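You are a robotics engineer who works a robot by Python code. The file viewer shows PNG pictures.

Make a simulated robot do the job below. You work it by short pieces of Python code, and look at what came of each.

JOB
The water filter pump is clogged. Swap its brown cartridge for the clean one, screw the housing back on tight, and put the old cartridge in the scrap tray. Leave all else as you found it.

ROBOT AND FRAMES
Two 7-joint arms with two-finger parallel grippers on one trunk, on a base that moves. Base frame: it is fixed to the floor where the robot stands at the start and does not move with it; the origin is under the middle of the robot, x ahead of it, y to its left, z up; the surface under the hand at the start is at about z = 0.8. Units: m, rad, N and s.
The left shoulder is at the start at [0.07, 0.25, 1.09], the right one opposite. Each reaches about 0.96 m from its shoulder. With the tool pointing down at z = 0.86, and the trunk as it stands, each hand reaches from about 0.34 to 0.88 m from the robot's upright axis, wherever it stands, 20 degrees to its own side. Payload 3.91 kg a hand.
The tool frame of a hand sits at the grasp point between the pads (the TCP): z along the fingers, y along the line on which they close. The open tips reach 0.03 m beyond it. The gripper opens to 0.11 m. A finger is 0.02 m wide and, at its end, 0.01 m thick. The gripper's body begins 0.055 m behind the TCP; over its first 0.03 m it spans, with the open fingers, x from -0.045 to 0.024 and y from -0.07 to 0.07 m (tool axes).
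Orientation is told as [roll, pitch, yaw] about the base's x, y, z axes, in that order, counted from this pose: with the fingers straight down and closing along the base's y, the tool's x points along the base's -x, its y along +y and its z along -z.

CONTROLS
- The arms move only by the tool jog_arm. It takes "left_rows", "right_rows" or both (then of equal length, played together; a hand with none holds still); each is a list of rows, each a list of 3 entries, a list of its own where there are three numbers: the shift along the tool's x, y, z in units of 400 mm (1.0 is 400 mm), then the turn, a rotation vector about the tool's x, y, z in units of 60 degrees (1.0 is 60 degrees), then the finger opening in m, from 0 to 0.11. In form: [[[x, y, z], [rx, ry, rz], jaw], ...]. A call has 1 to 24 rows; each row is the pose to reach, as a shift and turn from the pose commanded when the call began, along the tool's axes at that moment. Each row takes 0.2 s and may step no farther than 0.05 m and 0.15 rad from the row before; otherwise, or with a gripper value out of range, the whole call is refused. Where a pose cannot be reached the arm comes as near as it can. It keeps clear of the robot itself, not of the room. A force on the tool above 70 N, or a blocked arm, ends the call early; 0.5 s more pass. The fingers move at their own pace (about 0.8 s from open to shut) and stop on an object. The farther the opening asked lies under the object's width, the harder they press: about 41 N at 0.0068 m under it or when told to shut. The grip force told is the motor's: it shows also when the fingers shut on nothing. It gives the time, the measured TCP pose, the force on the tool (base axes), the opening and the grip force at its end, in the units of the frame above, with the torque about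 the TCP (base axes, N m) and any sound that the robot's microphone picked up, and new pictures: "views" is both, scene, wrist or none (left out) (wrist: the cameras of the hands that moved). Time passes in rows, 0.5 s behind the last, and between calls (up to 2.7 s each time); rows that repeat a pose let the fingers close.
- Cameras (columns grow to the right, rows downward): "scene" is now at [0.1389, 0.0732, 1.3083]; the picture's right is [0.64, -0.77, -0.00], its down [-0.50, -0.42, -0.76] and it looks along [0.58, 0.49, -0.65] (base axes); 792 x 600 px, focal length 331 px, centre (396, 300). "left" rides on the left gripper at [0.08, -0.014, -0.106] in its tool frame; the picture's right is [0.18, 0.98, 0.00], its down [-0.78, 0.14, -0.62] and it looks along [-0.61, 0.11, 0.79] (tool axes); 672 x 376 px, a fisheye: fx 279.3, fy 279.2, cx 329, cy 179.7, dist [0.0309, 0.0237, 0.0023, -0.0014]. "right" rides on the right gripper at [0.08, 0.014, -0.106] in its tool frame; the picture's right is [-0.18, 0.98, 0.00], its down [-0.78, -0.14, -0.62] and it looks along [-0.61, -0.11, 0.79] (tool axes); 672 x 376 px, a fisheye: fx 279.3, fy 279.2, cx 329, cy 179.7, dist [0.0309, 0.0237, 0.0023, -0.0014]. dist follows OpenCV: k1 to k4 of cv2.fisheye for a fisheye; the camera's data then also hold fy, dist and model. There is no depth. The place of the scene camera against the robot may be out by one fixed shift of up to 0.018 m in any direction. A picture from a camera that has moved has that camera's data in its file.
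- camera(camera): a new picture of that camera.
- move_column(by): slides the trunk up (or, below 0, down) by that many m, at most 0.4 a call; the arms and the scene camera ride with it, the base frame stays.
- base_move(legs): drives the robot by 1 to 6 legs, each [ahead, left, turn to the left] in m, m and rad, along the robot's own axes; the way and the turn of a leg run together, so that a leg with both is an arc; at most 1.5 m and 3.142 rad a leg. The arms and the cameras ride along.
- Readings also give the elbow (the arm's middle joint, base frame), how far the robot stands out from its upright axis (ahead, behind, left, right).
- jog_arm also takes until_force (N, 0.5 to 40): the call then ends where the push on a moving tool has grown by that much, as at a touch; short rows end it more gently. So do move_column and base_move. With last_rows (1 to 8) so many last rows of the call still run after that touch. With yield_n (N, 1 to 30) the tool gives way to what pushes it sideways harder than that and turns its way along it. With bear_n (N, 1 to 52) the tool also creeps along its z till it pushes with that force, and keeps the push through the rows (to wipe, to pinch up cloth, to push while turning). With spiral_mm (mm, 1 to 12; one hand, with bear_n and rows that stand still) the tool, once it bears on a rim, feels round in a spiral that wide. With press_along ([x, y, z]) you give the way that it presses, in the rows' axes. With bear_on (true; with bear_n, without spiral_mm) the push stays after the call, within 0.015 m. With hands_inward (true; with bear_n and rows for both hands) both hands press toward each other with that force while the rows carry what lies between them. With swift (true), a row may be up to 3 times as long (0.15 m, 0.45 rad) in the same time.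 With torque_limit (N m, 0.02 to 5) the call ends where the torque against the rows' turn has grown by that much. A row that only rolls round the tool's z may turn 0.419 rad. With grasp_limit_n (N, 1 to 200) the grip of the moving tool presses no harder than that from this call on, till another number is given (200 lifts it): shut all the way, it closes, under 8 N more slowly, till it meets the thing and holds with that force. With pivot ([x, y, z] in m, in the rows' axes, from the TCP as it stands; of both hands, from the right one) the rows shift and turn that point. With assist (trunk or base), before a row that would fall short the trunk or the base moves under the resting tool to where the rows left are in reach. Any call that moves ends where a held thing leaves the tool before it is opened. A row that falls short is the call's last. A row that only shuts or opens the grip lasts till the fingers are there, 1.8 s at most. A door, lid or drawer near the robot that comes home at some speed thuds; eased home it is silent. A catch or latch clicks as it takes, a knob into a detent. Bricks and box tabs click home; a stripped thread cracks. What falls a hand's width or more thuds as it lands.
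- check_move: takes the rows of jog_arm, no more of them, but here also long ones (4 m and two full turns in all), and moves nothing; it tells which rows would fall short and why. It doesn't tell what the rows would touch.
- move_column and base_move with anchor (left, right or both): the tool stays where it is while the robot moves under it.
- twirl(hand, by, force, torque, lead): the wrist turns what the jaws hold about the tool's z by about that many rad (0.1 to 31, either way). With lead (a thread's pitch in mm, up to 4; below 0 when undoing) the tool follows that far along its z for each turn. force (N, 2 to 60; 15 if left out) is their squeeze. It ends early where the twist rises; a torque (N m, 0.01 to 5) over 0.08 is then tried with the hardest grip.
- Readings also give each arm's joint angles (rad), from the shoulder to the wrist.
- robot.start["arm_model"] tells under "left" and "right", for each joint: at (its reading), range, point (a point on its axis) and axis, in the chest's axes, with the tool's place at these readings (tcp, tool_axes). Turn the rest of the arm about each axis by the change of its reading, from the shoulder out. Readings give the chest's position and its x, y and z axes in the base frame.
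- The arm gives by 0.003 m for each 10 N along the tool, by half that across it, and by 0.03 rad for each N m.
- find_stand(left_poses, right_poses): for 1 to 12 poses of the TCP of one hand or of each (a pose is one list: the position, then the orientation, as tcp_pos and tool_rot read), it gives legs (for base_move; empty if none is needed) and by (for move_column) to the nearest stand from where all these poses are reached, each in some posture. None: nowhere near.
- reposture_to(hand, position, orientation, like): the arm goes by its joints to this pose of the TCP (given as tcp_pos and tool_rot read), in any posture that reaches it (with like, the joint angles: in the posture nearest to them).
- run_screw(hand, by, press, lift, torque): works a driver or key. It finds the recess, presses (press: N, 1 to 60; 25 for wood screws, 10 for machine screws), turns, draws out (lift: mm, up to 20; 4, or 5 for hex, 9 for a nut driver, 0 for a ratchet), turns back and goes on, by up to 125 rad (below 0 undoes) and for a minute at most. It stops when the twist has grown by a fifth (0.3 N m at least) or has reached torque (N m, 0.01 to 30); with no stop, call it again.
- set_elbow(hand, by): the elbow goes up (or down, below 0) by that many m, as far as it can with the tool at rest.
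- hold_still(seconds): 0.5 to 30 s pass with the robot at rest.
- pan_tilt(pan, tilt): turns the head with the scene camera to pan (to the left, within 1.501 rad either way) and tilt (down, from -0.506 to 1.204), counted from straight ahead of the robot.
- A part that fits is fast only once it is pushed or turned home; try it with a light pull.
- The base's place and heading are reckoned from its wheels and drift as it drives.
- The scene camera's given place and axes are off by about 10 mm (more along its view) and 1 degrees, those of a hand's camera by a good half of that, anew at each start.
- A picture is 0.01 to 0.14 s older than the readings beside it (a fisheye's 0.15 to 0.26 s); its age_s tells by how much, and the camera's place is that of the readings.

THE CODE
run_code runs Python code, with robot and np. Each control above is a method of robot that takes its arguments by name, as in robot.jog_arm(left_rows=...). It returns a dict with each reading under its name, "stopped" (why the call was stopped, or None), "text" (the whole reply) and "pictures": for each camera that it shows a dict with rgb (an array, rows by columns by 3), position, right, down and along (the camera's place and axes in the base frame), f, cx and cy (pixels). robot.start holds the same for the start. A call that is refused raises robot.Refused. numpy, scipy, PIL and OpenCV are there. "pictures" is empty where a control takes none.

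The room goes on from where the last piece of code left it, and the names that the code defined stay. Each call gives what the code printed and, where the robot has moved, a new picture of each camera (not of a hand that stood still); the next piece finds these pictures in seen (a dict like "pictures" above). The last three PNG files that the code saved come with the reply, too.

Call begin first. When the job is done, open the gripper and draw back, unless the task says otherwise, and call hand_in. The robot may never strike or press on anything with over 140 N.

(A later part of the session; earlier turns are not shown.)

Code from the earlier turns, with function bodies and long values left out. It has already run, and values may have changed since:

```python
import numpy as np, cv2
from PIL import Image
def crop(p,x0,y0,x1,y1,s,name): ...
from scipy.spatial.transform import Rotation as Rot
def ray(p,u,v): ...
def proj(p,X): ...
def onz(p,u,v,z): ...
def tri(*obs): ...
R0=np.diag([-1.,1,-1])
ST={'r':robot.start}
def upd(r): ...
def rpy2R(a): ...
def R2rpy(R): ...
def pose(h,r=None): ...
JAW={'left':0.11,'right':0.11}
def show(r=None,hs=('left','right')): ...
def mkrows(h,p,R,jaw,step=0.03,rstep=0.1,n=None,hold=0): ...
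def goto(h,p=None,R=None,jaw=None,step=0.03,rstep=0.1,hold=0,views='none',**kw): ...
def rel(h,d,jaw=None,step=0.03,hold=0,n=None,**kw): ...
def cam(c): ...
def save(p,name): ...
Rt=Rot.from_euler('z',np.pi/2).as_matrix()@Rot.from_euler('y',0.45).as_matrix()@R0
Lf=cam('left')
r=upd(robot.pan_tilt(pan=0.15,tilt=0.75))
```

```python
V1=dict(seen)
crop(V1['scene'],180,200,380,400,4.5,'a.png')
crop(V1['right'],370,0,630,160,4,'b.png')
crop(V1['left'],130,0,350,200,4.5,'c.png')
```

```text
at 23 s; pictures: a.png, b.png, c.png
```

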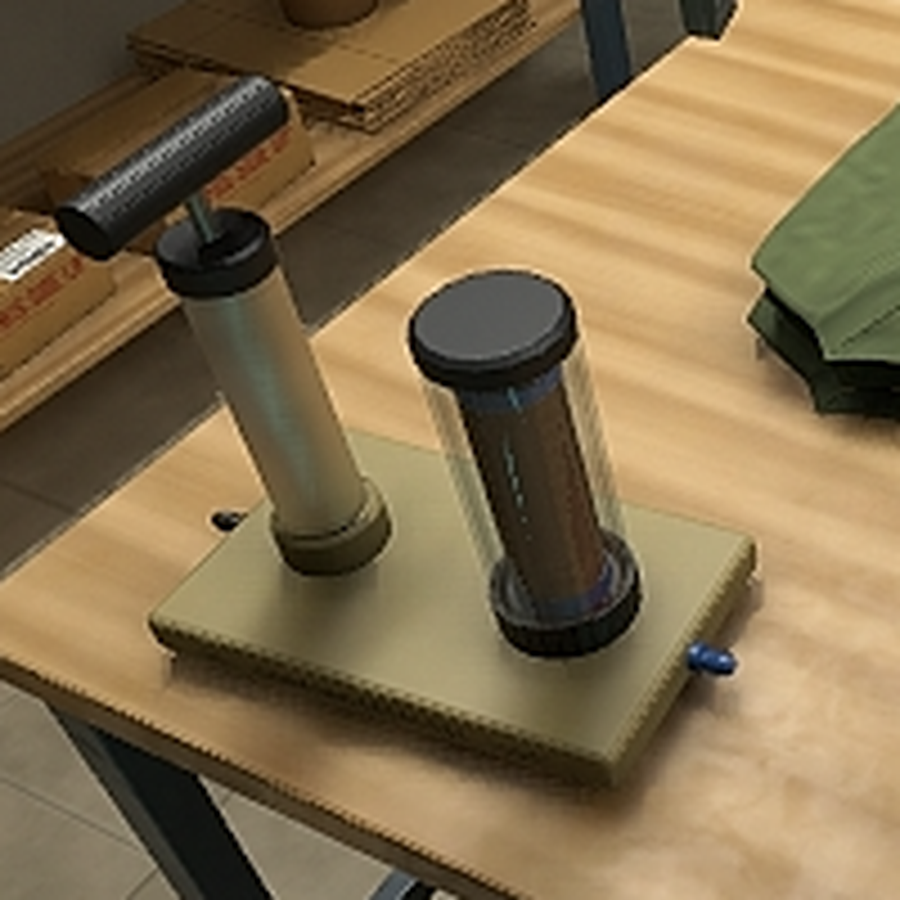

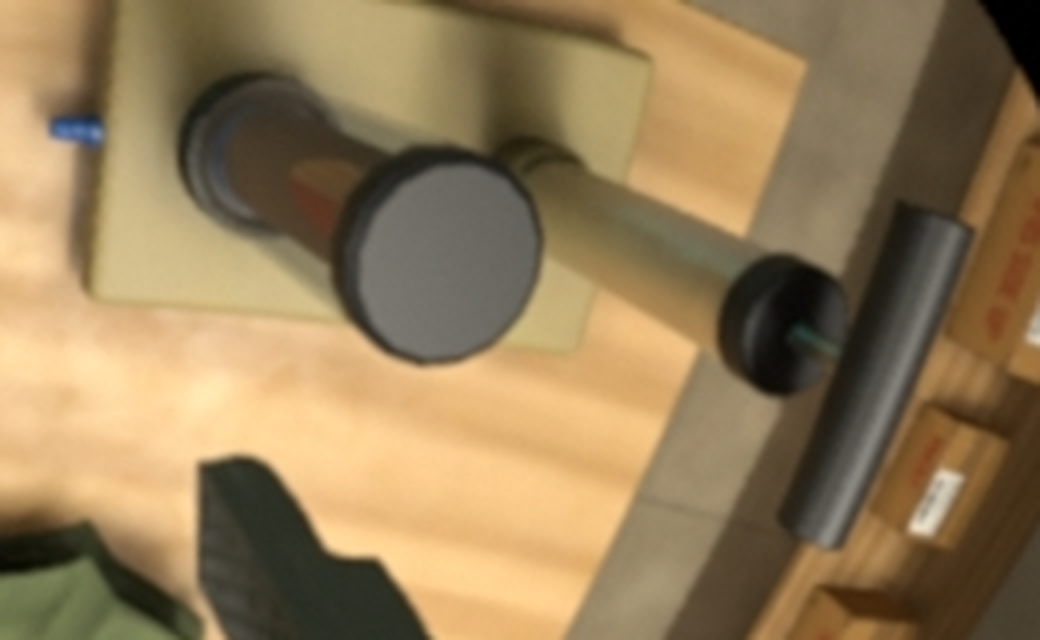

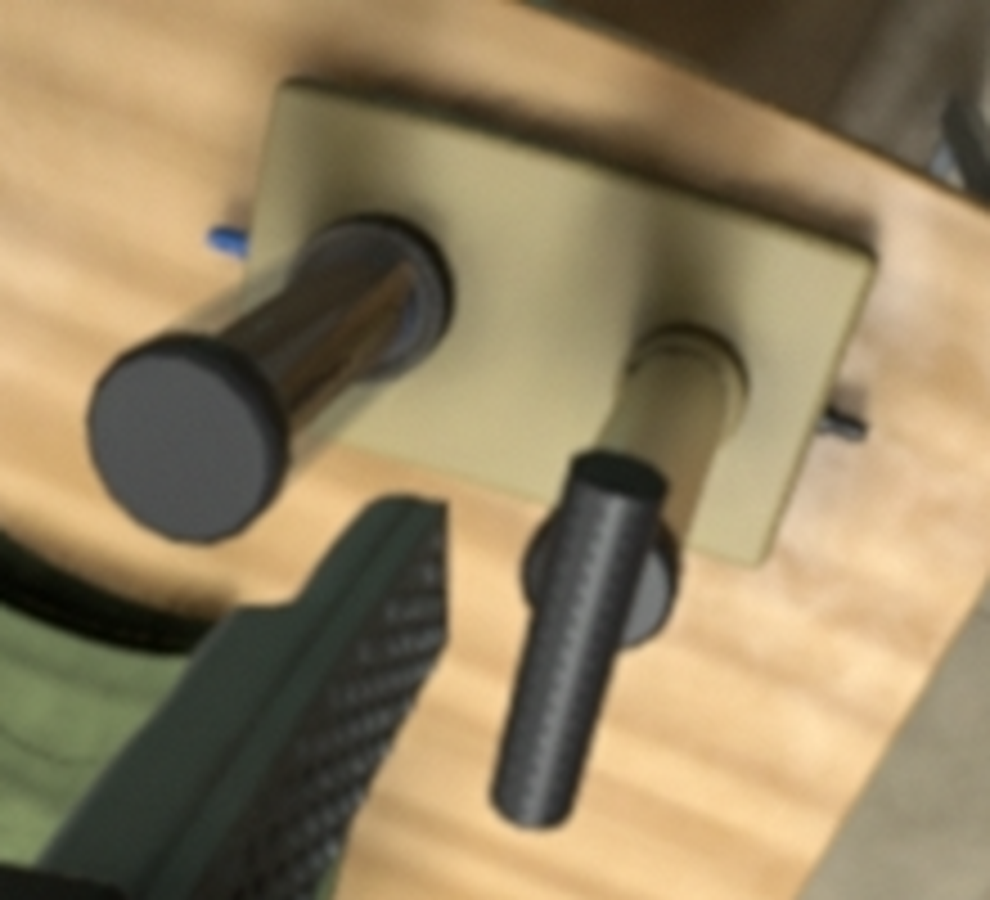

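```python
s=lambda u,v:(V1['scene'],180+u/4.5,200+v/4.5)
rr=lambda u,v:(V1['right'],370+u/4,v/4)
ll=lambda u,v:(V1['left'],130+u/4.5,v/4.5)
print('cap',tri(s(492,320),rr(444,260),ll(180,448)),tri(rr(444,260),ll(180,448)))
print('nozzle',tri(s(730,665),rr(52,128),ll(210,238)))
print('corner FR',tri(s(752,540),rr(92,297)))
print('corner NR',tri(s(612,758),ll(285,85)))
print('corner NL',tri(s(152,618),rr(650,62),ll(872,262)))
print('corner FL',tri(rr(578,350),ll(760,567)))
print('rod base',tri(s(211,238),rr(795,333)))
print('handle near',tri(s(85,233),rr(935,215),ll(620,475)))
print('cap edge',[onz(*rr(u,v),0.972) for u,v in [(350,265),(540,250),(450,160),(435,362)]])
print('barrel foot',onz(*ll(685,385),0.835))
```

```text
cap (array([0.4553, 0.656 , 0.9749]), [0.0035, 0.0029, 0.0009]) (array([0.4575, 0.655 , 0.9731]), [0.0002, 0.0002])
nozzle (array([0.4783, 0.5864, 0.8133]), [0.0038, 0.0018, 0.0021])
corner FR (array([0.5327, 0.6266, 0.8146]), [0.0022, 0.0022])
corner NR (array([0.4114, 0.5875, 0.8196]), [0.0012, 0.0012])
corner NL (array([0.3451, 0.7939, 0.8186]), [0.0046, 0.0032, 0.0021])
corner FL (array([0.466 , 0.8322, 0.8199]), [0.0001, 0.0001])
rod base (array([0.4201, 0.776 , 0.9758]), [0.0034, 0.0034])
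handle near (array([0.3761, 0.7541, 1.0137]), [0.0043, 0.0036, 0.0016])
cap edge [array([0.4699, 0.6328, 0.972 ]), array([0.443 , 0.6799, 0.972 ]), array([0.4351, 0.644 , 0.972 ]), array([0.4822, 0.6685, 0.972 ])]
barrel foot [0.4172 0.766  0.835 ]
at 23 s; pictures: none, as the robot has not moved
```

```python
from scipy.optimize import least_squares
AM=robot.start['arm_model']
def fk(h,q,r=None):
    r=r or ST['r']; m=AM[h]
    Rm=np.eye(3); t=np.zeros(3); pts=[]
    for i in range(7):
        p=np.array(m['point'][i]); a=np.array(m['axis'][i]); a=a/np.linalg.norm(a)
        pts.append(Rm@p+t)
        Ri=Rot.from_rotvec(a*(q[i]-m['at'][i])).as_matrix()
        t=t+Rm@(p-Ri@p); Rm=Rm@Ri
    C=np.array(r['chest axes']).T; c=np.array(r['chest position'])
    return C@(Rm@np.array(m['tcp'])+t)+c, C@Rm@np.array(m['tool_axes']).T, np.array([C@p+c for p in pts])
for h in ('left','right'):
    p,R,pts=fk(h,ST['r'][h+'_joint angles']); print(p,pose(h)[0],R2rpy(R),pts[3],ST['r'][h+'_elbow'])
def ik(h,p,R,q0,w=0.002):
    lo,hi=np.array(AM[h]['range']).T
    def f(q):
        pp,RR,_=fk(h,q); return np.r_[pp-p,0.2*Rot.from_matrix(RR.T@R).as_rotvec(),w*(q-q0)]
    s=least_squares(f,np.clip(q0,lo+0.06,hi-0.06),bounds=(lo+0.05,hi-0.05))
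    return s.x,np.linalg.norm(s.fun[:6])
def Rh(head,down,flip):
    R=Rot.from_euler('z',head).as_matrix()@Rot.from_euler('y',-(np.pi/2-down)).as_matrix()@R0
    return R@Rot.from_euler('z',np.pi).as_matrix() if flip else R
BAR=np.array([0.420,0.768]); HX=np.array([0.456,0.656])
rng=np.random.default_rng(0)
for flip in (0,1):
    R=Rh(0.45,0.2,flip)
    for back in (0.0,0.1):
        p=np.r_[BAR,0.88]-back*R[:,2]
        print('flip',flip,'back',back)
        for k in range(5):
            lo,hi=np.array(AM['left']['range']).T
            q0=np.array(ST['r']['left_joint angles']) if k==0 else rng.uniform(lo,hi)*0.6
            q,e=ik('left',p,R,q0)
            if e<0.003: print('  ',q.round(2),round(e,4),fk('left',q)[2][3])
```

```text
[0.3247 0.7807 1.1525] [0.3262 0.7857 1.1495] [ 0.002  -0.0007  0.5009] [-0.0435  0.7455  1.3219] [-0.0453, 0.7468, 1.3221]
[0.5265 0.5171 1.1264] [0.5281 0.522  1.1253] [-0.0009  0.0005  0.5011] [0.6053 0.1652 1.2322] [0.6011, 0.1682, 1.2339]
flip 0 back 0.0
   [-1.1   1.98  0.44  2.22 -0.5  -1.    2.23] 0.0002 [-0.0035  0.8228  1.1491]
   [-0.05  0.47  0.12  2.22 -2.81  0.79 -2.94] 0.0001 [-0.0531  0.5883  0.7326]
   [ 0.27 -0.35  0.66  2.22  0.51 -1.21 -0.83] 0.0 [0.1961 0.374  0.7276]
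   [ 0.01  1.03 -0.27  2.22 -0.1  -0.71  1.12] 0.0001 [-0.1131  0.7374  0.8809]
flip 0 back 0.1
   [-0.35  0.54  0.28  2.46  0.36 -0.77  0.3 ] 0.0006 [-0.1528  0.5655  0.7625]
   [-0.43  0.81  0.2   2.46  0.1  -0.7   0.75] 0.0006 [-0.1918  0.6395  0.8342]
   [-0.28  0.36  0.34  2.46  0.48 -0.85  0.06] 0.0006 [-0.1135  0.5172  0.7277]
   [-0.19  0.14  0.42  2.46  0.59 -0.98 -0.23] 0.0006 [-0.0478  0.4569  0.6984]
flip 1 back 0.0
   [ 0.43  1.3  -0.85  2.22  2.81  0.78  1.61] 0.0007 [-0.0964  0.7929  0.9859]
   [ 0.42  1.3  -0.84  2.22 -0.32 -0.78 -1.55] 0.0 [-0.0967  0.7924  0.9844]
   [ 0.27 -0.35  0.66  2.22  0.51 -1.21  2.31] 0.0001 [0.196  0.3739 0.7275]
   [ 0.57  1.33 -1.01  2.22 -0.35 -0.8  -1.48] 0.0001 [-0.091   0.7988  1.0014]
   [ 0.92  1.36 -1.41  2.22 -0.39 -0.83 -1.36] 0.0001 [-0.0794  0.8081  1.0302]
flip 1 back 0.1
   [-0.56  1.25  0.1   2.46  2.81  0.75  1.47] 0.0006 [-0.1925  0.7386  0.9748]
   [-0.36  0.57  0.27  2.46 -2.81  0.75  0.35] 0.0006 [-0.1594  0.5749  0.7705]
   [ 0.13 -0.35  0.74  2.46  0.65 -1.35  2.36] 0.0006 [0.1487 0.3493 0.7142]
   [-0.5   1.07  0.14  2.46 -0.16 -0.71 -1.97] 0.0006 [-0.2014  0.7007  0.913 ]
at 23 s; pictures: none, as the robot has not moved
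```

```python
for head in (-0.2,0.0,0.2):
    R=Rh(head,0.43,0)
    q=np.array(ST['r']['left_joint angles'])
    p0,Rc=pose('left')
    pre=np.r_[BAR,0.89]-0.09*R[:,2]
    way=[(np.array([0.25,pre[1]+0.02,1.15]),Rc),(np.array([0.29,pre[1]+0.02,1.1]),R),(np.array([0.29,pre[1],0.93]),R),(pre,R),(np.r_[BAR,0.89],R)]
    print('head',head)
    for p,RR in way:
        rv=Rot.from_matrix(Rc.T@RR).as_rotvec()
        for t in np.linspace(0.1,1,10):
            q,e=ik('left',p0+(p-p0)*t,Rc@Rot.from_rotvec(rv*t).as_matrix(),q)
        print('  ',q.round(2),round(e,4),fk('left',q)[2][3])
        p0,Rc=p,RR
```

```text
head -0.2
   [-0.07  2.03  0.4   1.83  2.1  -1.74  0.41] 0.0 [-0.11    0.7555  1.2708]
   [ 0.13  1.01  0.65  2.07  1.75 -1.4  -0.3 ] 0.0 [-0.0966  0.7517  0.892 ]
   [-0.15  0.68  0.65  2.13  1.57 -1.33 -0.6 ] 0.0 [-0.1168  0.6423  0.786 ]
   [-0.03  0.7   0.49  2.09  1.49 -1.27 -0.55] 0.0 [-0.0864  0.6644  0.7888]
   [ 0.12  0.63  0.23  2.    1.31 -1.18 -0.54] 0.0 [-0.033   0.6658  0.7738]
head 0.0
   [-0.06  2.03  0.41  1.87  2.11 -1.73  0.45] 0.0 [-0.112   0.7538  1.2723]
   [ 0.1   0.98  0.68  2.22  1.54 -1.38 -0.07] 0.0 [-0.0982  0.7441  0.881 ]
   [-0.2   0.61  0.66  2.28  1.35 -1.25 -0.39] 0.0 [-0.1238  0.616   0.7724]
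   [-0.08  0.64  0.49  2.24  1.24 -1.21 -0.33] 0.0 [-0.0916  0.6395  0.7729]
   [ 0.08  0.58  0.24  2.1   1.06 -1.13 -0.33] 0.0 [-0.0323  0.6453  0.7593]
head 0.2
   [-0.05  2.03  0.41  1.91  2.13 -1.72  0.49] 0.0 [-0.1135  0.752   1.2744]
   [ 0.08  1.    0.67  2.35  1.32 -1.38  0.19] 0.0 [-0.1036  0.744   0.8844]
   [-0.26  0.6   0.62  2.41  1.08 -1.17 -0.13] 0.0 [-0.1385  0.6009  0.7716]
   [-0.12  0.61  0.43  2.36  0.94 -1.17 -0.06] 0.0 [-0.0978  0.6274  0.7676]
   [ 0.06  0.56  0.19  2.18  0.79 -1.1  -0.08] 0.0 [-0.0345  0.6361  0.7538]
at 23 s; pictures: none, as the robot has not moved
```

```python
RL=Rh(0.0,0.43,0)
r=goto('left',[0.25,0.79,1.15],jaw=0.075); print(r['left_elbow'])
r=goto('left',[0.27,0.78,1.1],RL); print(r['left_elbow'],r['left_joint angles']); show()
```

```text
[-0.1127, 0.7523, 1.273]
[-0.0709, 0.7352, 0.854] [0.178, 0.885, 0.742, 2.258, 1.532, -1.543, -0.063]
left pos [0.2697, 0.7818, 1.1008] rot [-0.003, -1.137, 0.002] F [0.1, 0.6, 0.1] T [-0.03, 0.0, 0.0] open 0.0752 gf 0.0
right pos [0.5279, 0.5226, 1.126] rot [-0.002, 0.003, 0.504] F [0.0, 0.0, 0.3] T [0.03, 0.02, 0.0] open 0.11 gf 0.0
at 27 s; pictures: scene, left
```

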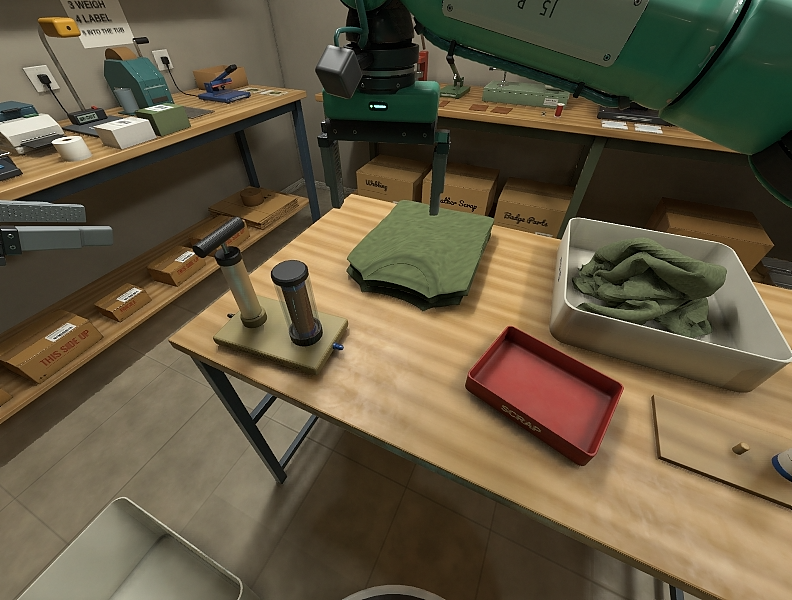

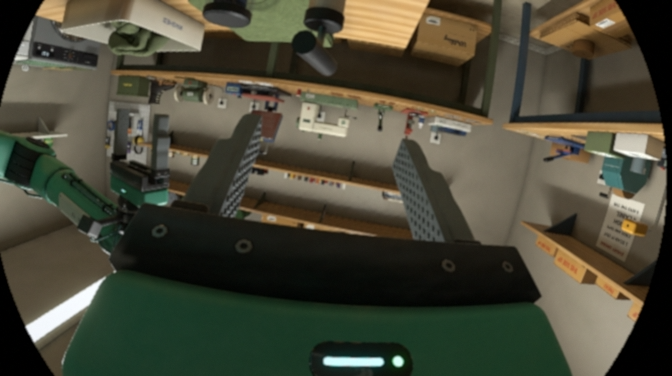

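```python
r=goto('left',[0.29,0.77,0.96],RL); print(r['left_elbow'],r['left_joint angles'])
r=goto('left',[0.34,0.768,0.925],RL,hold=2); print(r['left_elbow'],r['left_joint angles']); show()
L2=cam('left')
def flipview(p,name,box=(0,0,672,376),s=2):
    Image.fromarray(p['rgb']).crop(box).resize((int((box[2]-box[0])*s),int((box[3]-box[1])*s)),Image.LANCZOS).rotate(180).save(name)
def overlay(p,pts,name,box,s,rot=False):
    im=np.array(Image.fromarray(p['rgb']).crop(box).resize((int((box[2]-box[0])*s),int((box[3]-box[1])*s)),Image.BICUBIC))
    for X,c in pts:
        for u,v in proj(p,X): cv2.circle(im,(int(round((u-box[0])*s)),int(round((v-box[1])*s))),1,c,-1)
    if rot: im=im[::-1,::-1]
    Image.fromarray(im).save(name)
def circ(c,z,r,n=48):
    t=np.linspace(0,2*np.pi,n,endpoint=False); return np.c_[c[0]+r*np.cos(t),c[1]+r*np.sin(t),np.full(n,z)]
overlay(L2,[(circ(HX,0.974,0.029),(255,0,0)),(circ(HX,0.82,0.032),(255,0,0)),(circ(BAR,0.82,0.022),(0,255,0)),(circ(BAR,0.985,0.02),(0,255,0))],'a.png',(100,0,500,280),3)
```

```text
[-0.0864, 0.6236, 0.7619] [-0.07, 0.579, 0.688, 2.304, 1.333, -1.396, -0.344]
[-0.0622, 0.6243, 0.7507] [-0.026, 0.546, 0.513, 2.244, 1.197, -1.307, -0.361]
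left pos [0.3409, 0.7675, 0.9254] rot [0.007, -1.139, -0.004] F [-0.2, 0.6, 0.2] T [-0.04, 0.03, -0.01] open 0.0752 gf 0.1
right pos [0.5278, 0.5225, 1.126] rot [-0.002, 0.003, 0.504] F [0.3, -0.2, 0.1] T [-0.01, 0.0, -0.01] open 0.11 gf 0.0
at 30 s; pictures: scene, left, a.png
```

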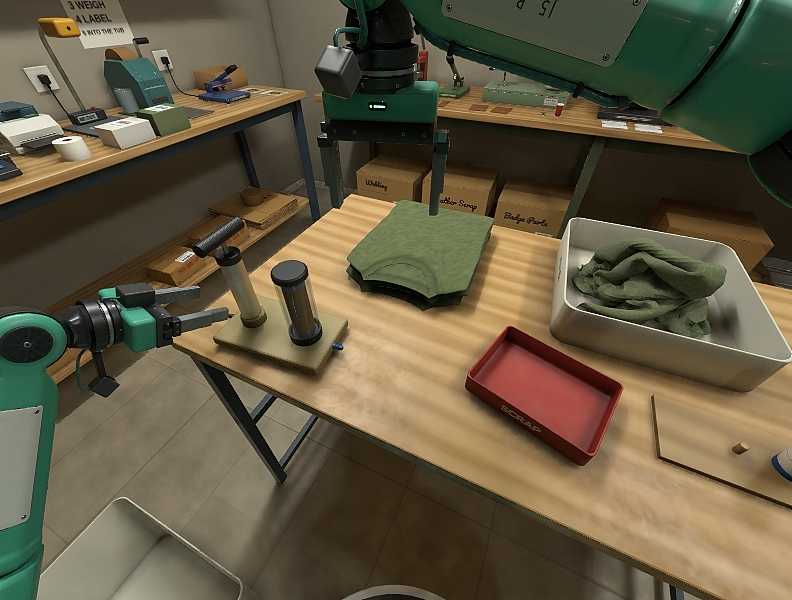

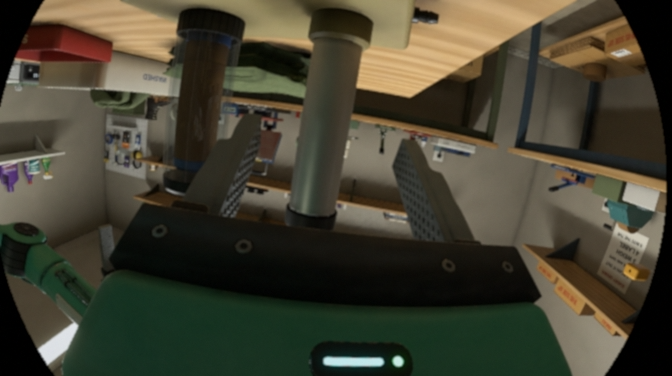

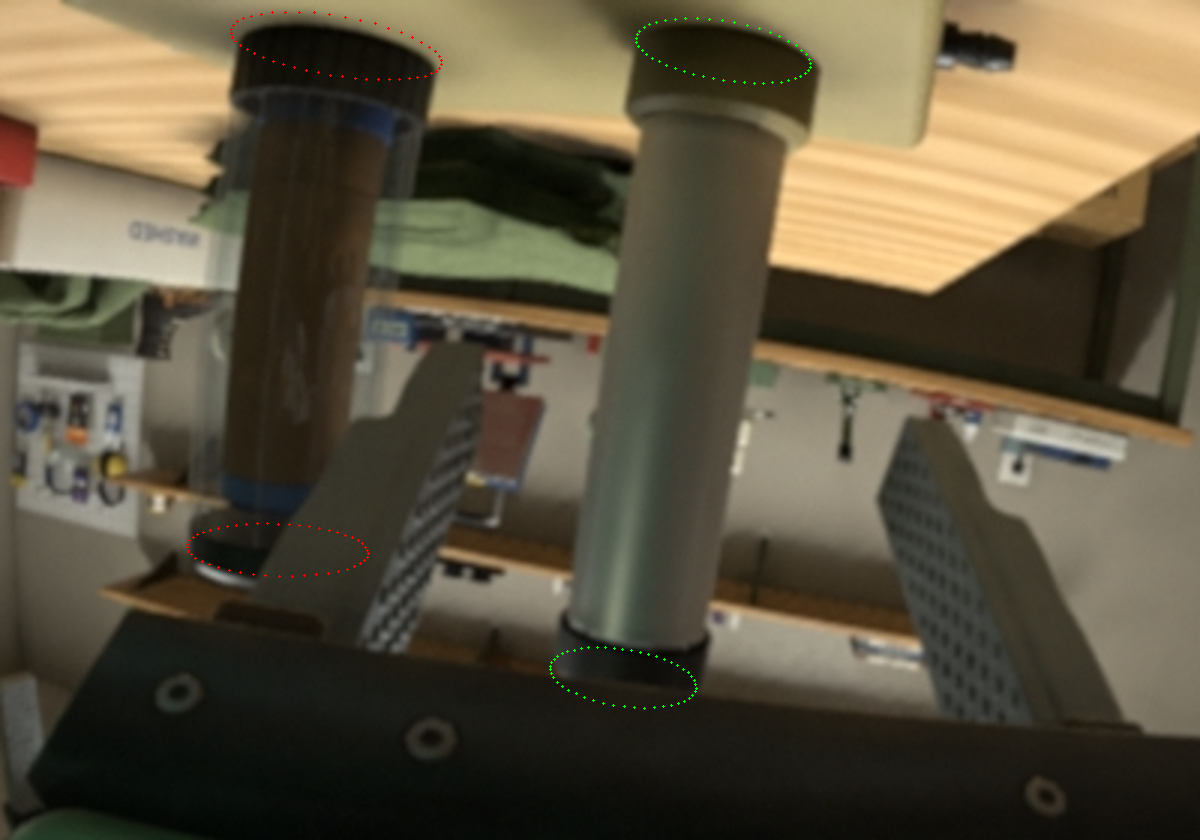

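```python
RL=Rh(0.0,0.46,0)
r=goto('left',[0.37,0.769,0.90],RL,jaw=0.07)
r=goto('left',[0.416,0.769,0.885],RL,until_force=5,hold=2); print(r['left_elbow'],r['left_joint angles']); show()
L3=cam('left')
overlay(L3,[(circ(HX,0.974,0.029),(255,0,0)),(circ(HX,0.82,0.032),(255,0,0)),(circ(BAR,0.82,0.022),(0,255,0)),(circ(BAR,0.88,0.019),(0,255,0))],'a.png',(50,0,500,280),3)
```

```text
[-0.0161, 0.627, 0.7438] [0.098, 0.499, 0.283, 2.117, 1.023, -1.234, -0.36]
left pos [0.4149, 0.7682, 0.884] rot [-0.001, -1.111, 0.004] F [0.1, -0.6, -0.6] T [0.01, 0.0, 0.01] open 0.0698 gf 0.0
right pos [0.5277, 0.5225, 1.1261] rot [-0.002, 0.003, 0.504] F [0.0, 0.7, -0.1] T [-0.02, 0.03, 0.02] open 0.11 gf 0.0
at 34 s; pictures: scene, left, a.png
```

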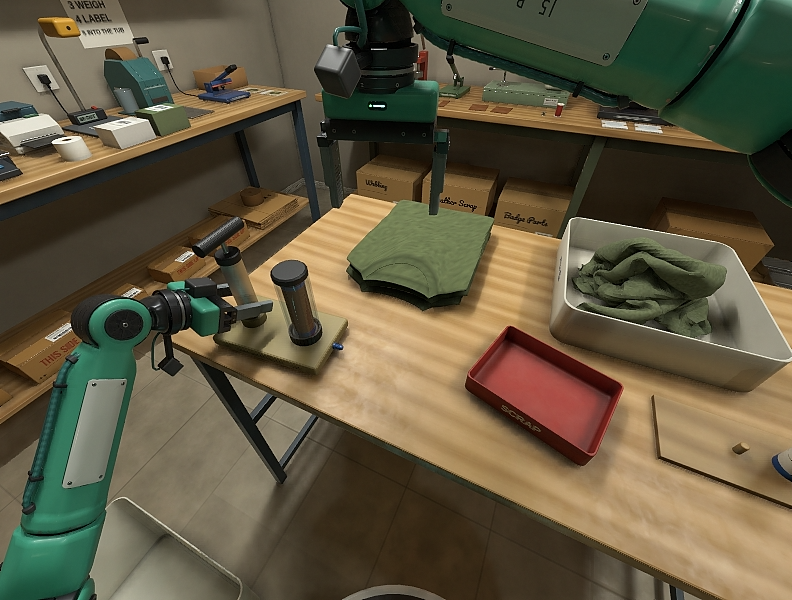

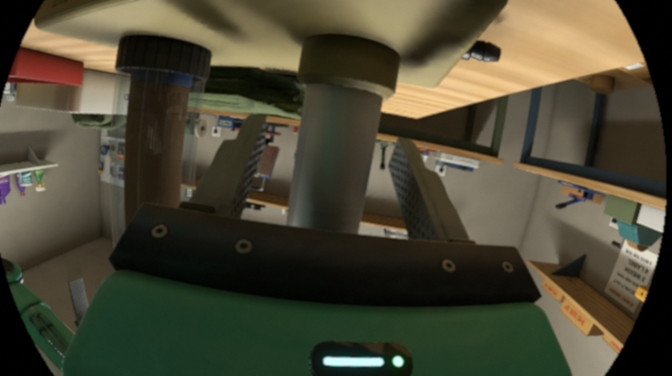

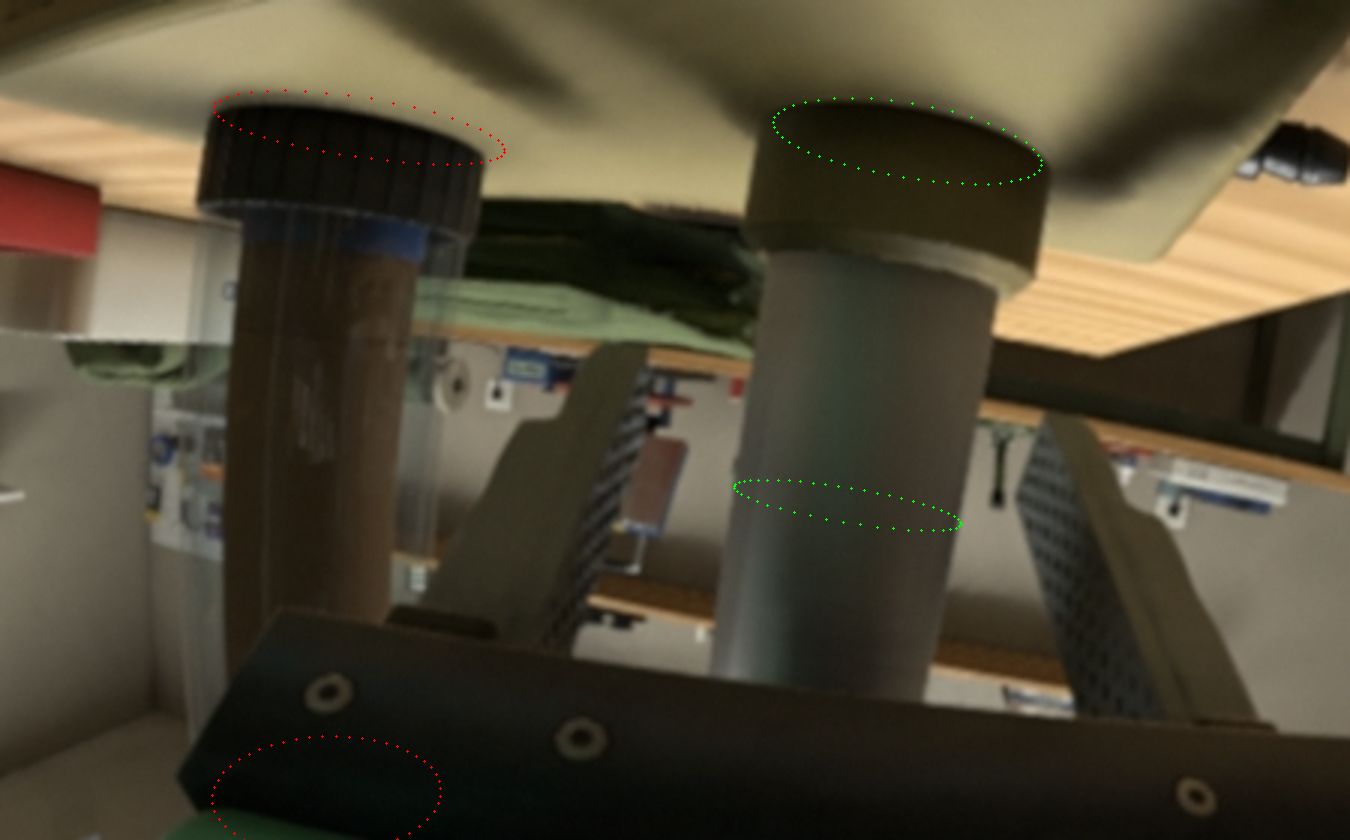

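```python
r=rel('left',[0,0,0],jaw=0.048,n=1,hold=2); show(hs=['left'])
r=rel('left',[0,0,0],jaw=0.0,n=1,hold=6,grasp_limit_n=12); show(hs=['left'])
```

```text
left pos [0.4151, 0.7681, 0.8838] rot [-0.005, -1.109, 0.005] F [-0.1, -0.1, -0.1] T [0.03, 0.01, 0.0] open 0.0479 gf 0.0
left pos [0.4154, 0.7687, 0.8839] rot [-0.002, -1.106, 0.005] F [-0.9, 1.3, 0.6] T [0.07, 0.01, -0.01] open 0.0359 gf 9.8
at 37 s; pictures: scene, left
```

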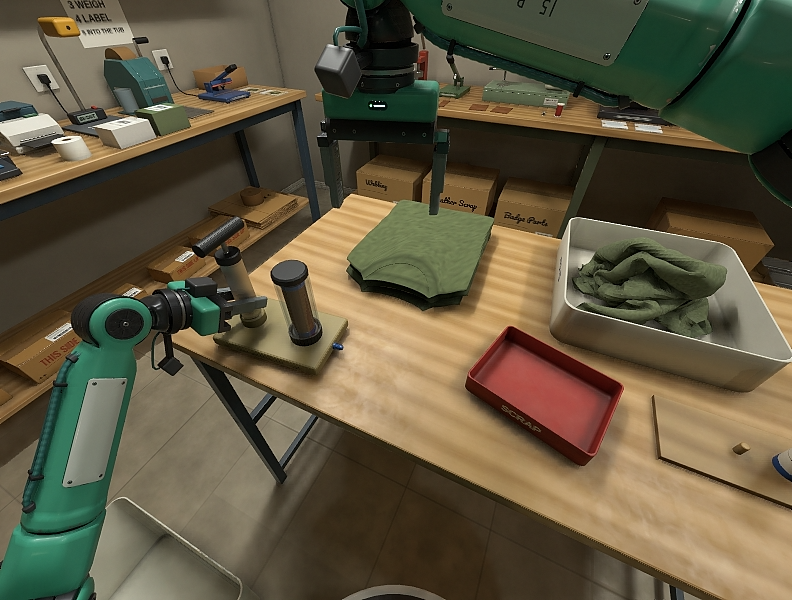

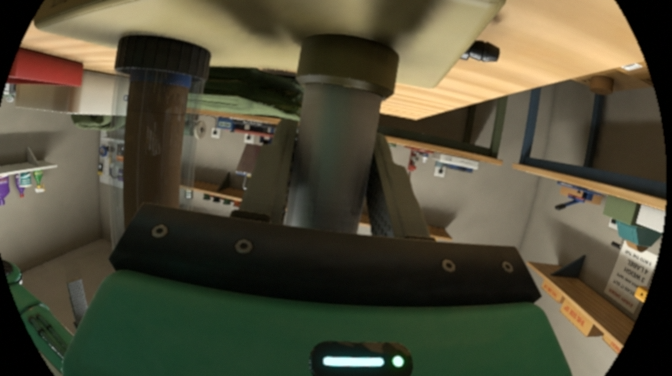

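```python
r=rel('left',[0,0,0],jaw=0.0,n=1,hold=3,grasp_limit_n=200); show(hs=['left'])
def Rd(yaw): return Rot.from_euler('z',yaw).as_matrix()@R0
r=goto('right',[HX[0],HX[1],1.10],Rd(0.5),jaw=0.09,hold=2); show(); print(r['right_joint angles'],r['right_elbow'],r['chest position'])
CAL=[cam('right')]
```

```text
left pos [0.4154, 0.7687, 0.8839] rot [0.001, -1.105, 0.002] F [1.1, 2.6, 0.7] T [-0.15, 0.11, -0.08] open 0.0358 gf 40.0
left pos [0.4154, 0.7687, 0.8839] rot [0.0, -1.107, 0.008] F [1.5, 0.5, -0.3] T [0.12, -0.06, 0.42] open 0.0358 gf 40.4
right pos [0.4566, 0.6556, 1.0993] rot [-0.003, 0.005, 0.504] F [0.3, -0.3, 0.7] T [0.01, -0.02, -0.01] open 0.09 gf 0.0
[1.92, -0.339, -1.477, 0.88, -1.299, 1.759, -1.881] [0.504, 0.2922, 1.2184] [0.0943, 0.1803, 1.0873]
at 40 s; pictures: scene, right
```

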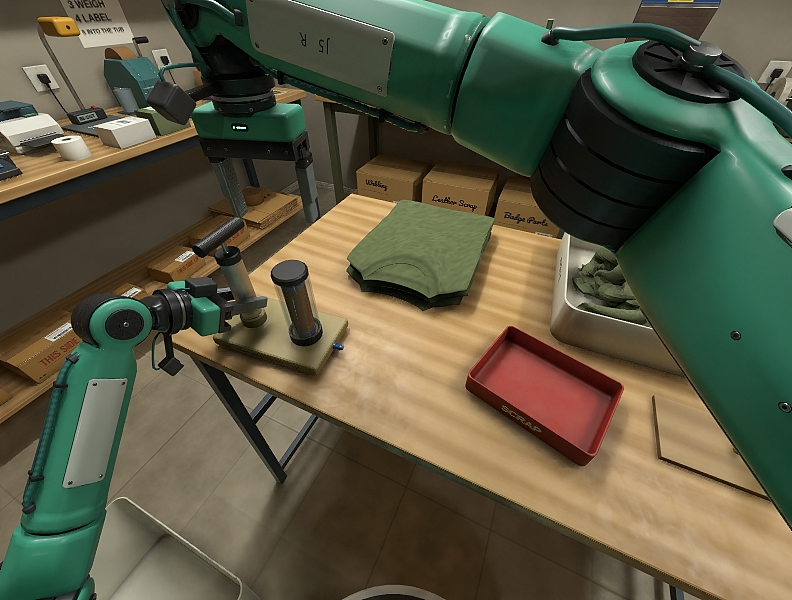

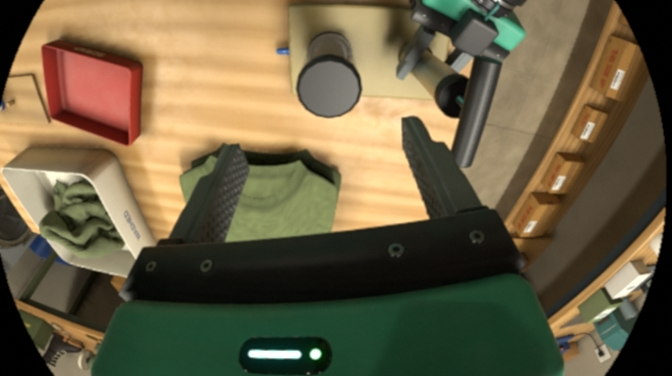

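```python
def turn_to(h,p,yaw,**kw):
    # yaw unwrapped, in steps under pi
    while True:
        y0=YAW[h]; y1=y0+np.clip(yaw-y0,-1.6,1.6)
        r=goto(h,p,Rd(y1),rstep=0.13,**kw); YAW[h]=y1
        if abs(y1-yaw)<1e-6 or r['stopped']: return r
YAW={'right':0.5}
CALP=[pose('right')]
for yaw in (0.5,-1.07,-2.64):
    r=turn_to('right',[HX[0],HX[1],1.035],yaw,hold=3); show(hs=['right']); print(r['right_joint angles'])
    CAL.append(cam('right')); CALP.append(pose('right'))
im=np.hstack([np.array(Image.fromarray(c['rgb']).crop((250,30,410,190)).resize((480,480),Image.BICUBIC)) for c in CAL[1:]])
Image.fromarray(im).save('a.png')
```

```text
right pos [0.4565, 0.6566, 1.0343] rot [-0.003, -0.004, 0.495] F [0.3, -1.1, 0.0] T [0.0, -0.01, 0.0] open 0.09 gf 0.0
[1.831, -0.314, -1.536, 0.979, -1.347, 1.669, -1.824]
right pos [0.4556, 0.655, 1.0344] rot [0.003, 0.005, -1.071] F [-0.2, 0.6, -0.1] T [0.03, 0.02, 0.02] open 0.09 gf 0.0
[1.895, -0.307, -1.63, 0.993, -1.23, 1.6, -0.271]
right pos [0.4552, 0.6561, 1.0351] rot [0.001, -0.003, -2.641] F [-0.2, -1.1, -0.2] T [-0.04, -0.01, 0.01] open 0.09 gf 0.0
[1.967, -0.325, -1.745, 0.974, -1.091, 1.543, 1.26]
at 48 s; pictures: scene, right, a.png
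```

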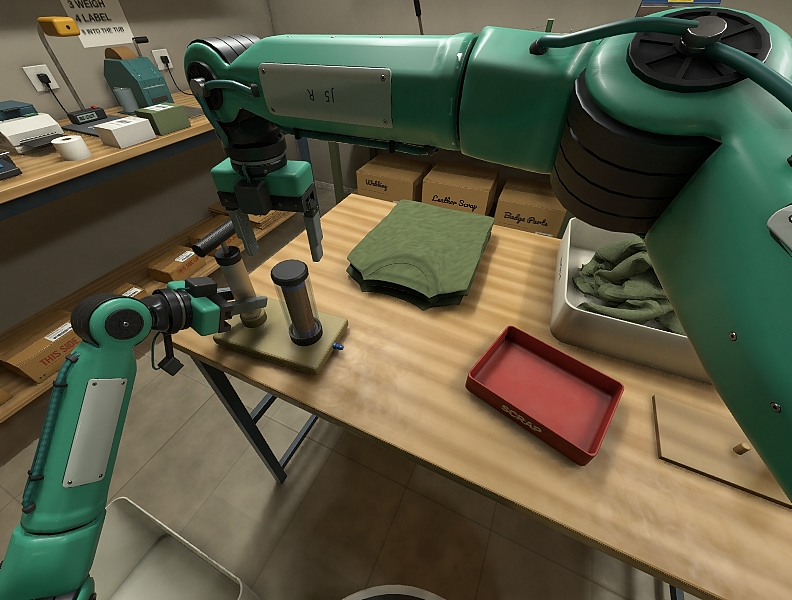

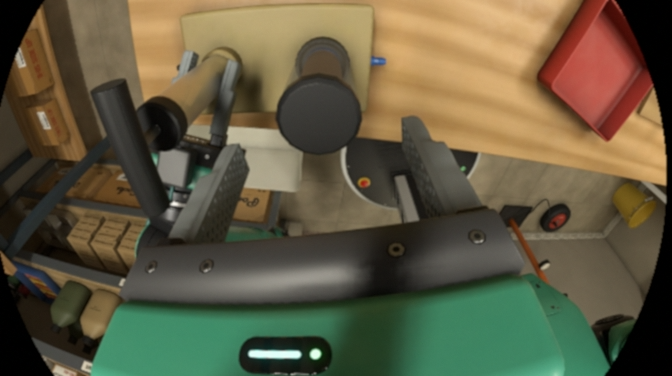

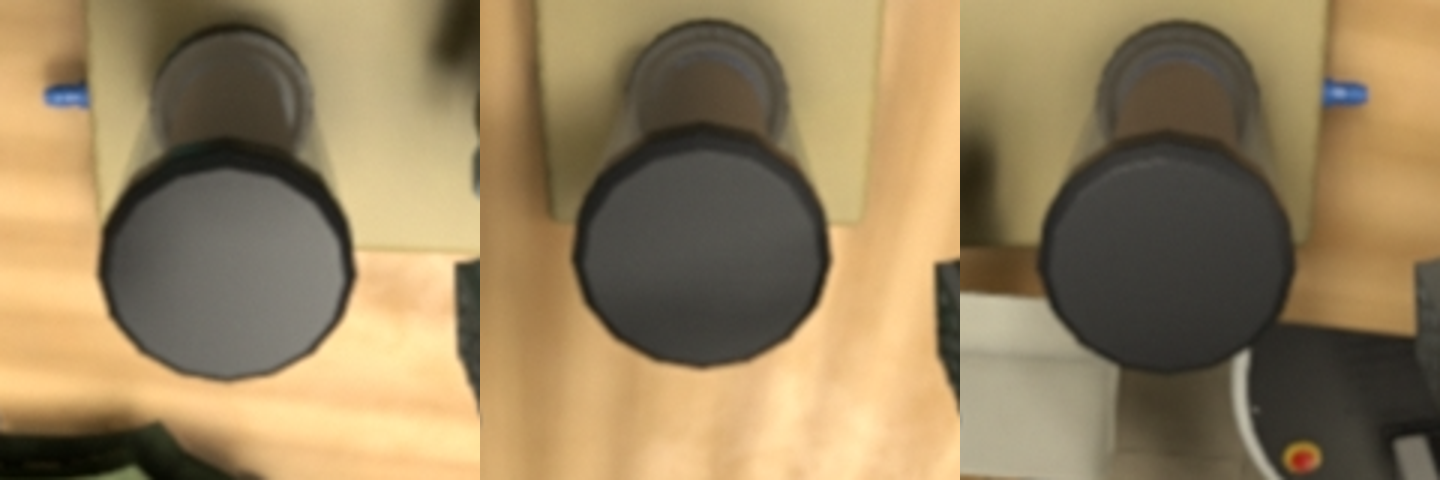

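```python
ext=[(99,356,140,381,272),(93,351,123,368,258),(78,336,130,373,262)]
cs=[]
for c,(x0,x1,y0,y1,ym) in zip(CAL[1:],ext):
    f=lambda u,v,z:onz(c,250+u/3,30+v/3,z)
    a,b=f(x0,ym,0.970),f(x1,ym,0.970); xm=(x0+x1)/2
    t,bo=f(xm,y0,0.964),f(xm,y1,0.973)
    e=(b-a)/np.linalg.norm(b-a); m=(t+bo)/2; m=m+e*(((a+b)/2-m)@e)
    cs.append(m); print(m,np.linalg.norm(b-a),np.linalg.norm((t-bo)[:2]))
    print('  collar',f(232 if c is CAL[1] else 228 if c is CAL[2] else 218, 25 if c is CAL[1] else 19 if c is CAL[2] else 21,0.822))
print((cs[0]+cs[2])/2)
```

```text
[0.4586 0.6546 0.9685] 0.05781532765191054 0.056267005257115046
  collar [0.4304 0.6456 0.822 ]
[0.4517 0.6576 0.9685] 0.057768551515489534 0.0565460367589896
  collar [0.4428 0.6858 0.822 ]
[0.4552 0.6636 0.9685] 0.057771166640863146 0.05633315763545293
  collar [0.4828 0.6726 0.822 ]
[0.4569 0.6591 0.9685]
at 48 s; pictures: none, as the robot has not moved
```

```python
HX=np.array([0.4567,0.6592])
r=turn_to('right',[HX[0],HX[1],1.035],-0.2,jaw=0.078,hold=2); show(hs=['right'])
r=goto('right',[HX[0],HX[1],0.966],Rd(-0.2),until_force=5,hold=3); show()
def settle(h,p,R,n=2):
    "correct residual error"
    for i in range(n):
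        p0,Rc=pose(h)
        if np.linalg.norm(p0-p)<0.0004 and np.linalg.norm(Rot.from_matrix(Rc.T@R).as_rotvec())<0.004: break
        goto(h,p,R,hold=2)
settle('right',np.r_[HX,0.966],Rd(-0.2)); show(hs=['right'])
r=rel('right',[0,0,0],jaw=0.0,n=1,hold=6,grasp_limit_n=12); show()
L4=cam('left'); flipview(L4,'a.png',(60,0,300,220),4)
```

```text
right pos [0.4569, 0.6586, 1.0341] rot [-0.002, -0.004, -0.198] F [0.6, 0.1, -0.5] T [-0.05, 0.0, 0.0] open 0.0779 gf 0.0
left pos [0.4153, 0.7687, 0.8839] rot [0.0, -1.107, 0.004] F [0.8, 1.3, 0.1] T [0.1, 0.08, 0.38] open 0.0358 gf 40.8
right pos [0.4551, 0.6581, 0.9686] rot [0.006, 0.004, -0.2] F [-0.9, 0.2, -0.6] T [0.01, 0.01, 0.02] open 0.0779 gf 0.1
right pos [0.4563, 0.6592, 0.9655] rot [0.001, 0.004, -0.201] F [-0.1, -0.1, 1.8] T [-0.01, 0.01, 0.0] open 0.0779 gf 0.1
left pos [0.4153, 0.7687, 0.884] rot [0.0, -1.107, 0.004] F [1.2, 1.9, -0.5] T [0.02, 0.0, 0.05] open 0.0358 gf 40.2
right pos [0.4568, 0.6588, 0.9651] rot [0.001, 0.005, -0.201] F [2.5, -0.6, 0.9] T [0.14, -0.01, -0.01] open 0.0563 gf 7.5
at 61 s; pictures: scene, right, a.png
```

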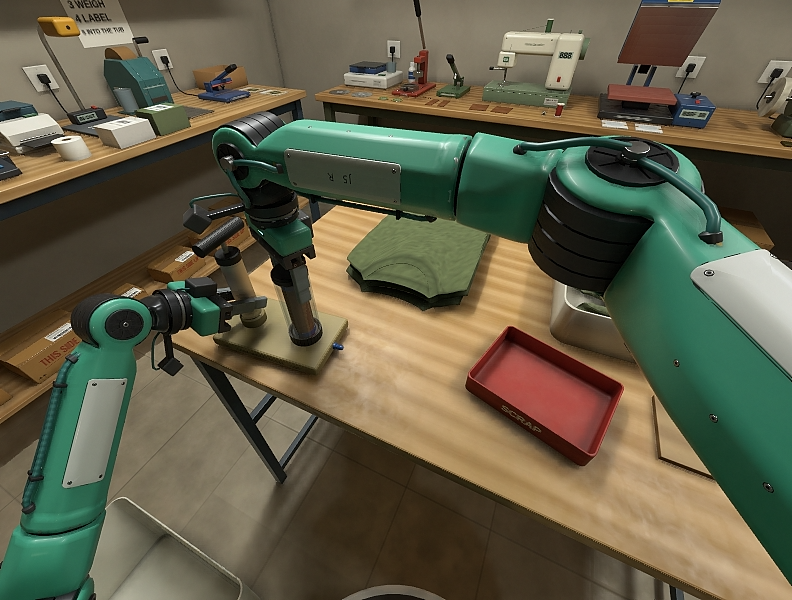

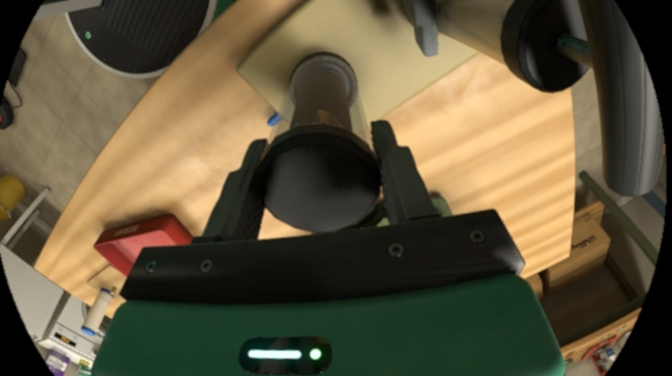

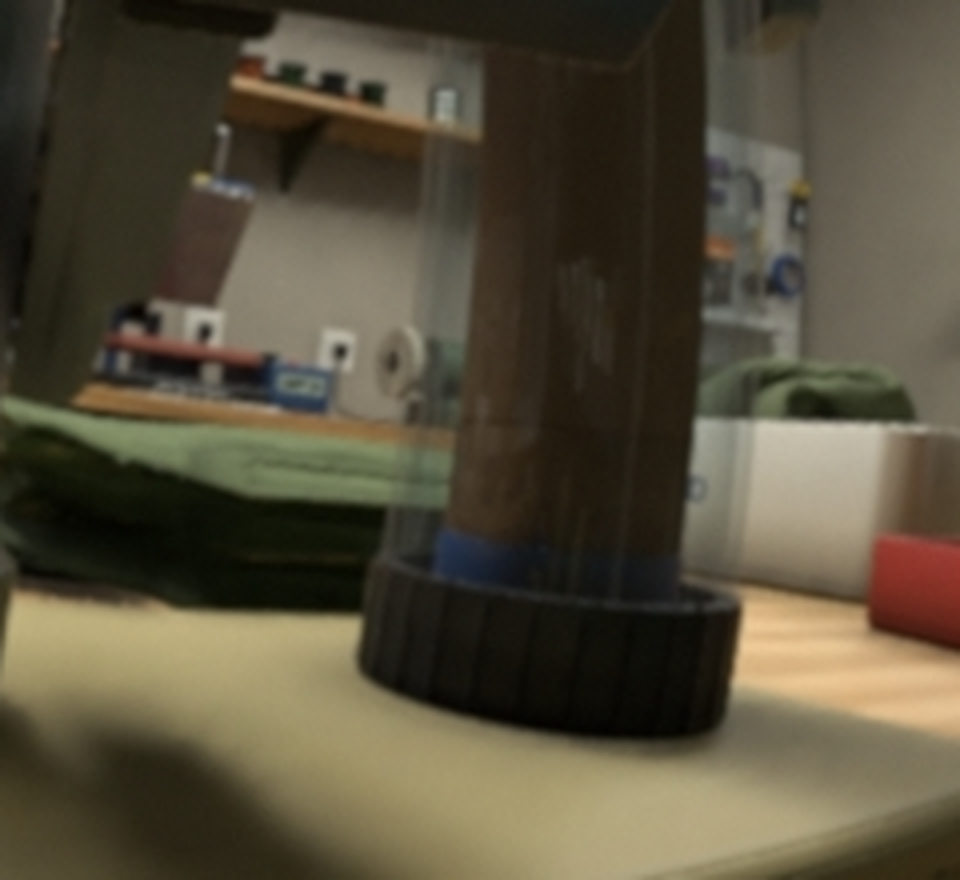

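```python
def roll(h,ang,up=0.0,rstep=0.1,hold=0,**kw):
    n=max(1,int(np.ceil(abs(ang)/rstep)))
    rows=[[[0,0,-up*(i/n)/0.4],[0,0,-ang*(i/n)/(np.pi/3)],JAW[h]] for i in range(1,n+1)]
    rows+=[rows[-1]]*hold; kw[h+'_rows']=rows
    r=upd(robot.jog_arm(**kw)); return r
r=rel('right',[0,0,0],jaw=0.0,n=1,hold=4,grasp_limit_n=200); show()
r=roll('right',0.12,rstep=0.03,torque_limit=2.5,hold=3); show()
r=roll('right',0.3,rstep=0.05,torque_limit=2.5,hold=3); show()
L5=cam('left'); flipview(L5,'a.png',(60,0,300,220),4)
```

```text
left pos [0.4153, 0.7687, 0.884] rot [0.0, -1.107, 0.004] F [1.5, 3.1, 0.1] T [0.02, 0.04, 0.06] open 0.0358 gf 40.6
right pos [0.4568, 0.6588, 0.9651] rot [0.001, 0.005, -0.201] F [2.6, -2.2, 1.5] T [0.1, -0.01, 0.0] open 0.0557 gf 39.8
left pos [0.4153, 0.7687, 0.884] rot [0.0, -1.107, 0.004] F [0.9, 2.9, -0.2] T [0.01, 0.15, 0.07] open 0.0358 gf 40.1
right pos [0.4568, 0.6589, 0.9652] rot [0.001, 0.004, -0.094] F [0.5, -5.0, 3.0] T [0.07, -0.01, -0.35] open 0.0557 gf 40.3
left pos [0.4153, 0.7687, 0.884] rot [0.0, -1.107, 0.004] F [2.0, 3.2, -1.0] T [-0.01, 0.1, 0.08] open 0.0358 gf 40.5
right pos [0.4568, 0.6591, 0.9653] rot [0.002, 0.005, 0.212] F [0.3, -4.1, 3.5] T [0.02, -0.03, -0.09] open 0.0557 gf 40.2
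at 65 s; pictures: scene, right, a.png
```

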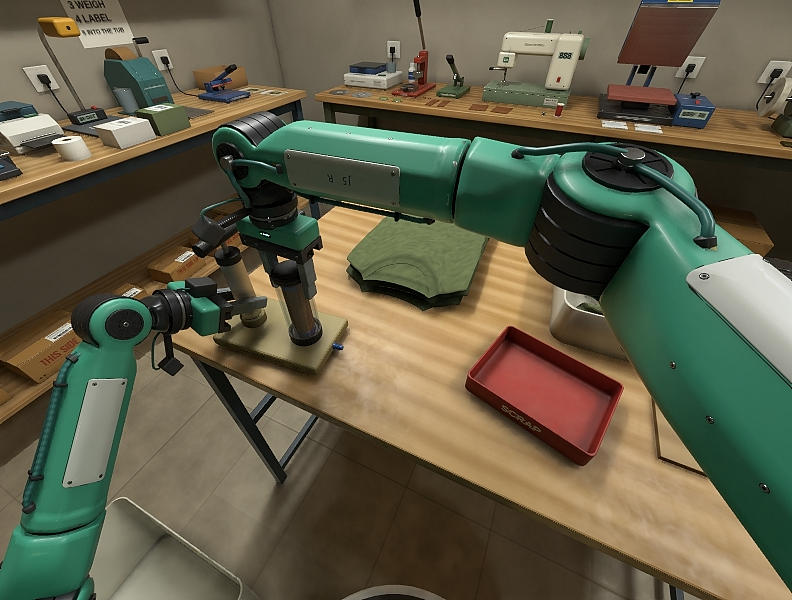

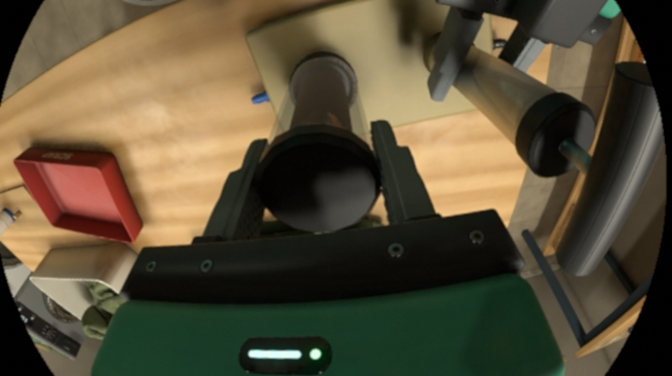

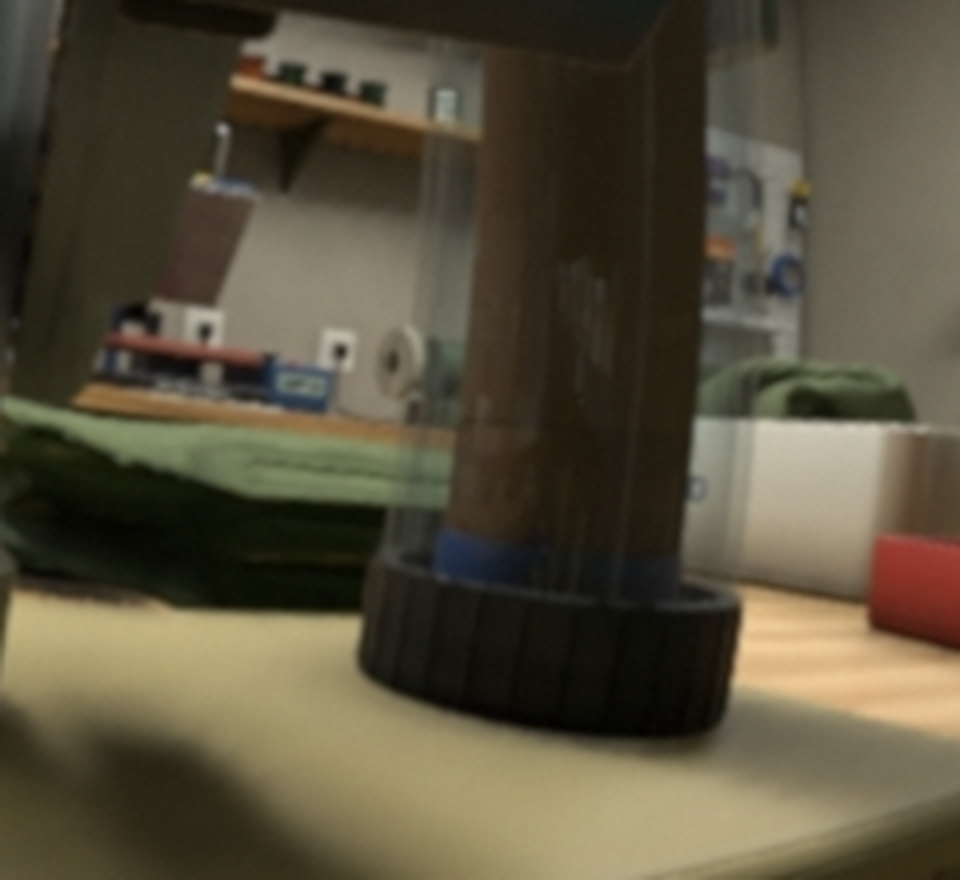

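```python
TOT=0.413
y0=ST['r']['right_tool_rot'][2]
r=roll('right',1.2,up=0.0008,rstep=0.15,torque_limit=1.0,hold=3); show(); print(r['right_joint angles'])
TOT+=r['right_tool_rot'][2]-y0; print(TOT)
L6=cam('left'); flipview(L6,'a.png',(60,0,300,220),4)
```

```text
left pos [0.4153, 0.7687, 0.884] rot [0.0, -1.107, 0.004] F [0.8, 2.5, 0.4] T [0.02, 0.01, 0.13] open 0.0358 gf 40.9
right pos [0.4564, 0.6594, 0.9659] rot [0.001, 0.005, 1.417] F [-0.2, -2.5, 4.4] T [-0.36, 0.0, -0.02] open 0.0557 gf 40.2
[1.721, -0.312, -1.578, 1.014, -1.421, 1.602, -2.728]
1.618
at 68 s; pictures: scene, right, a.png
```

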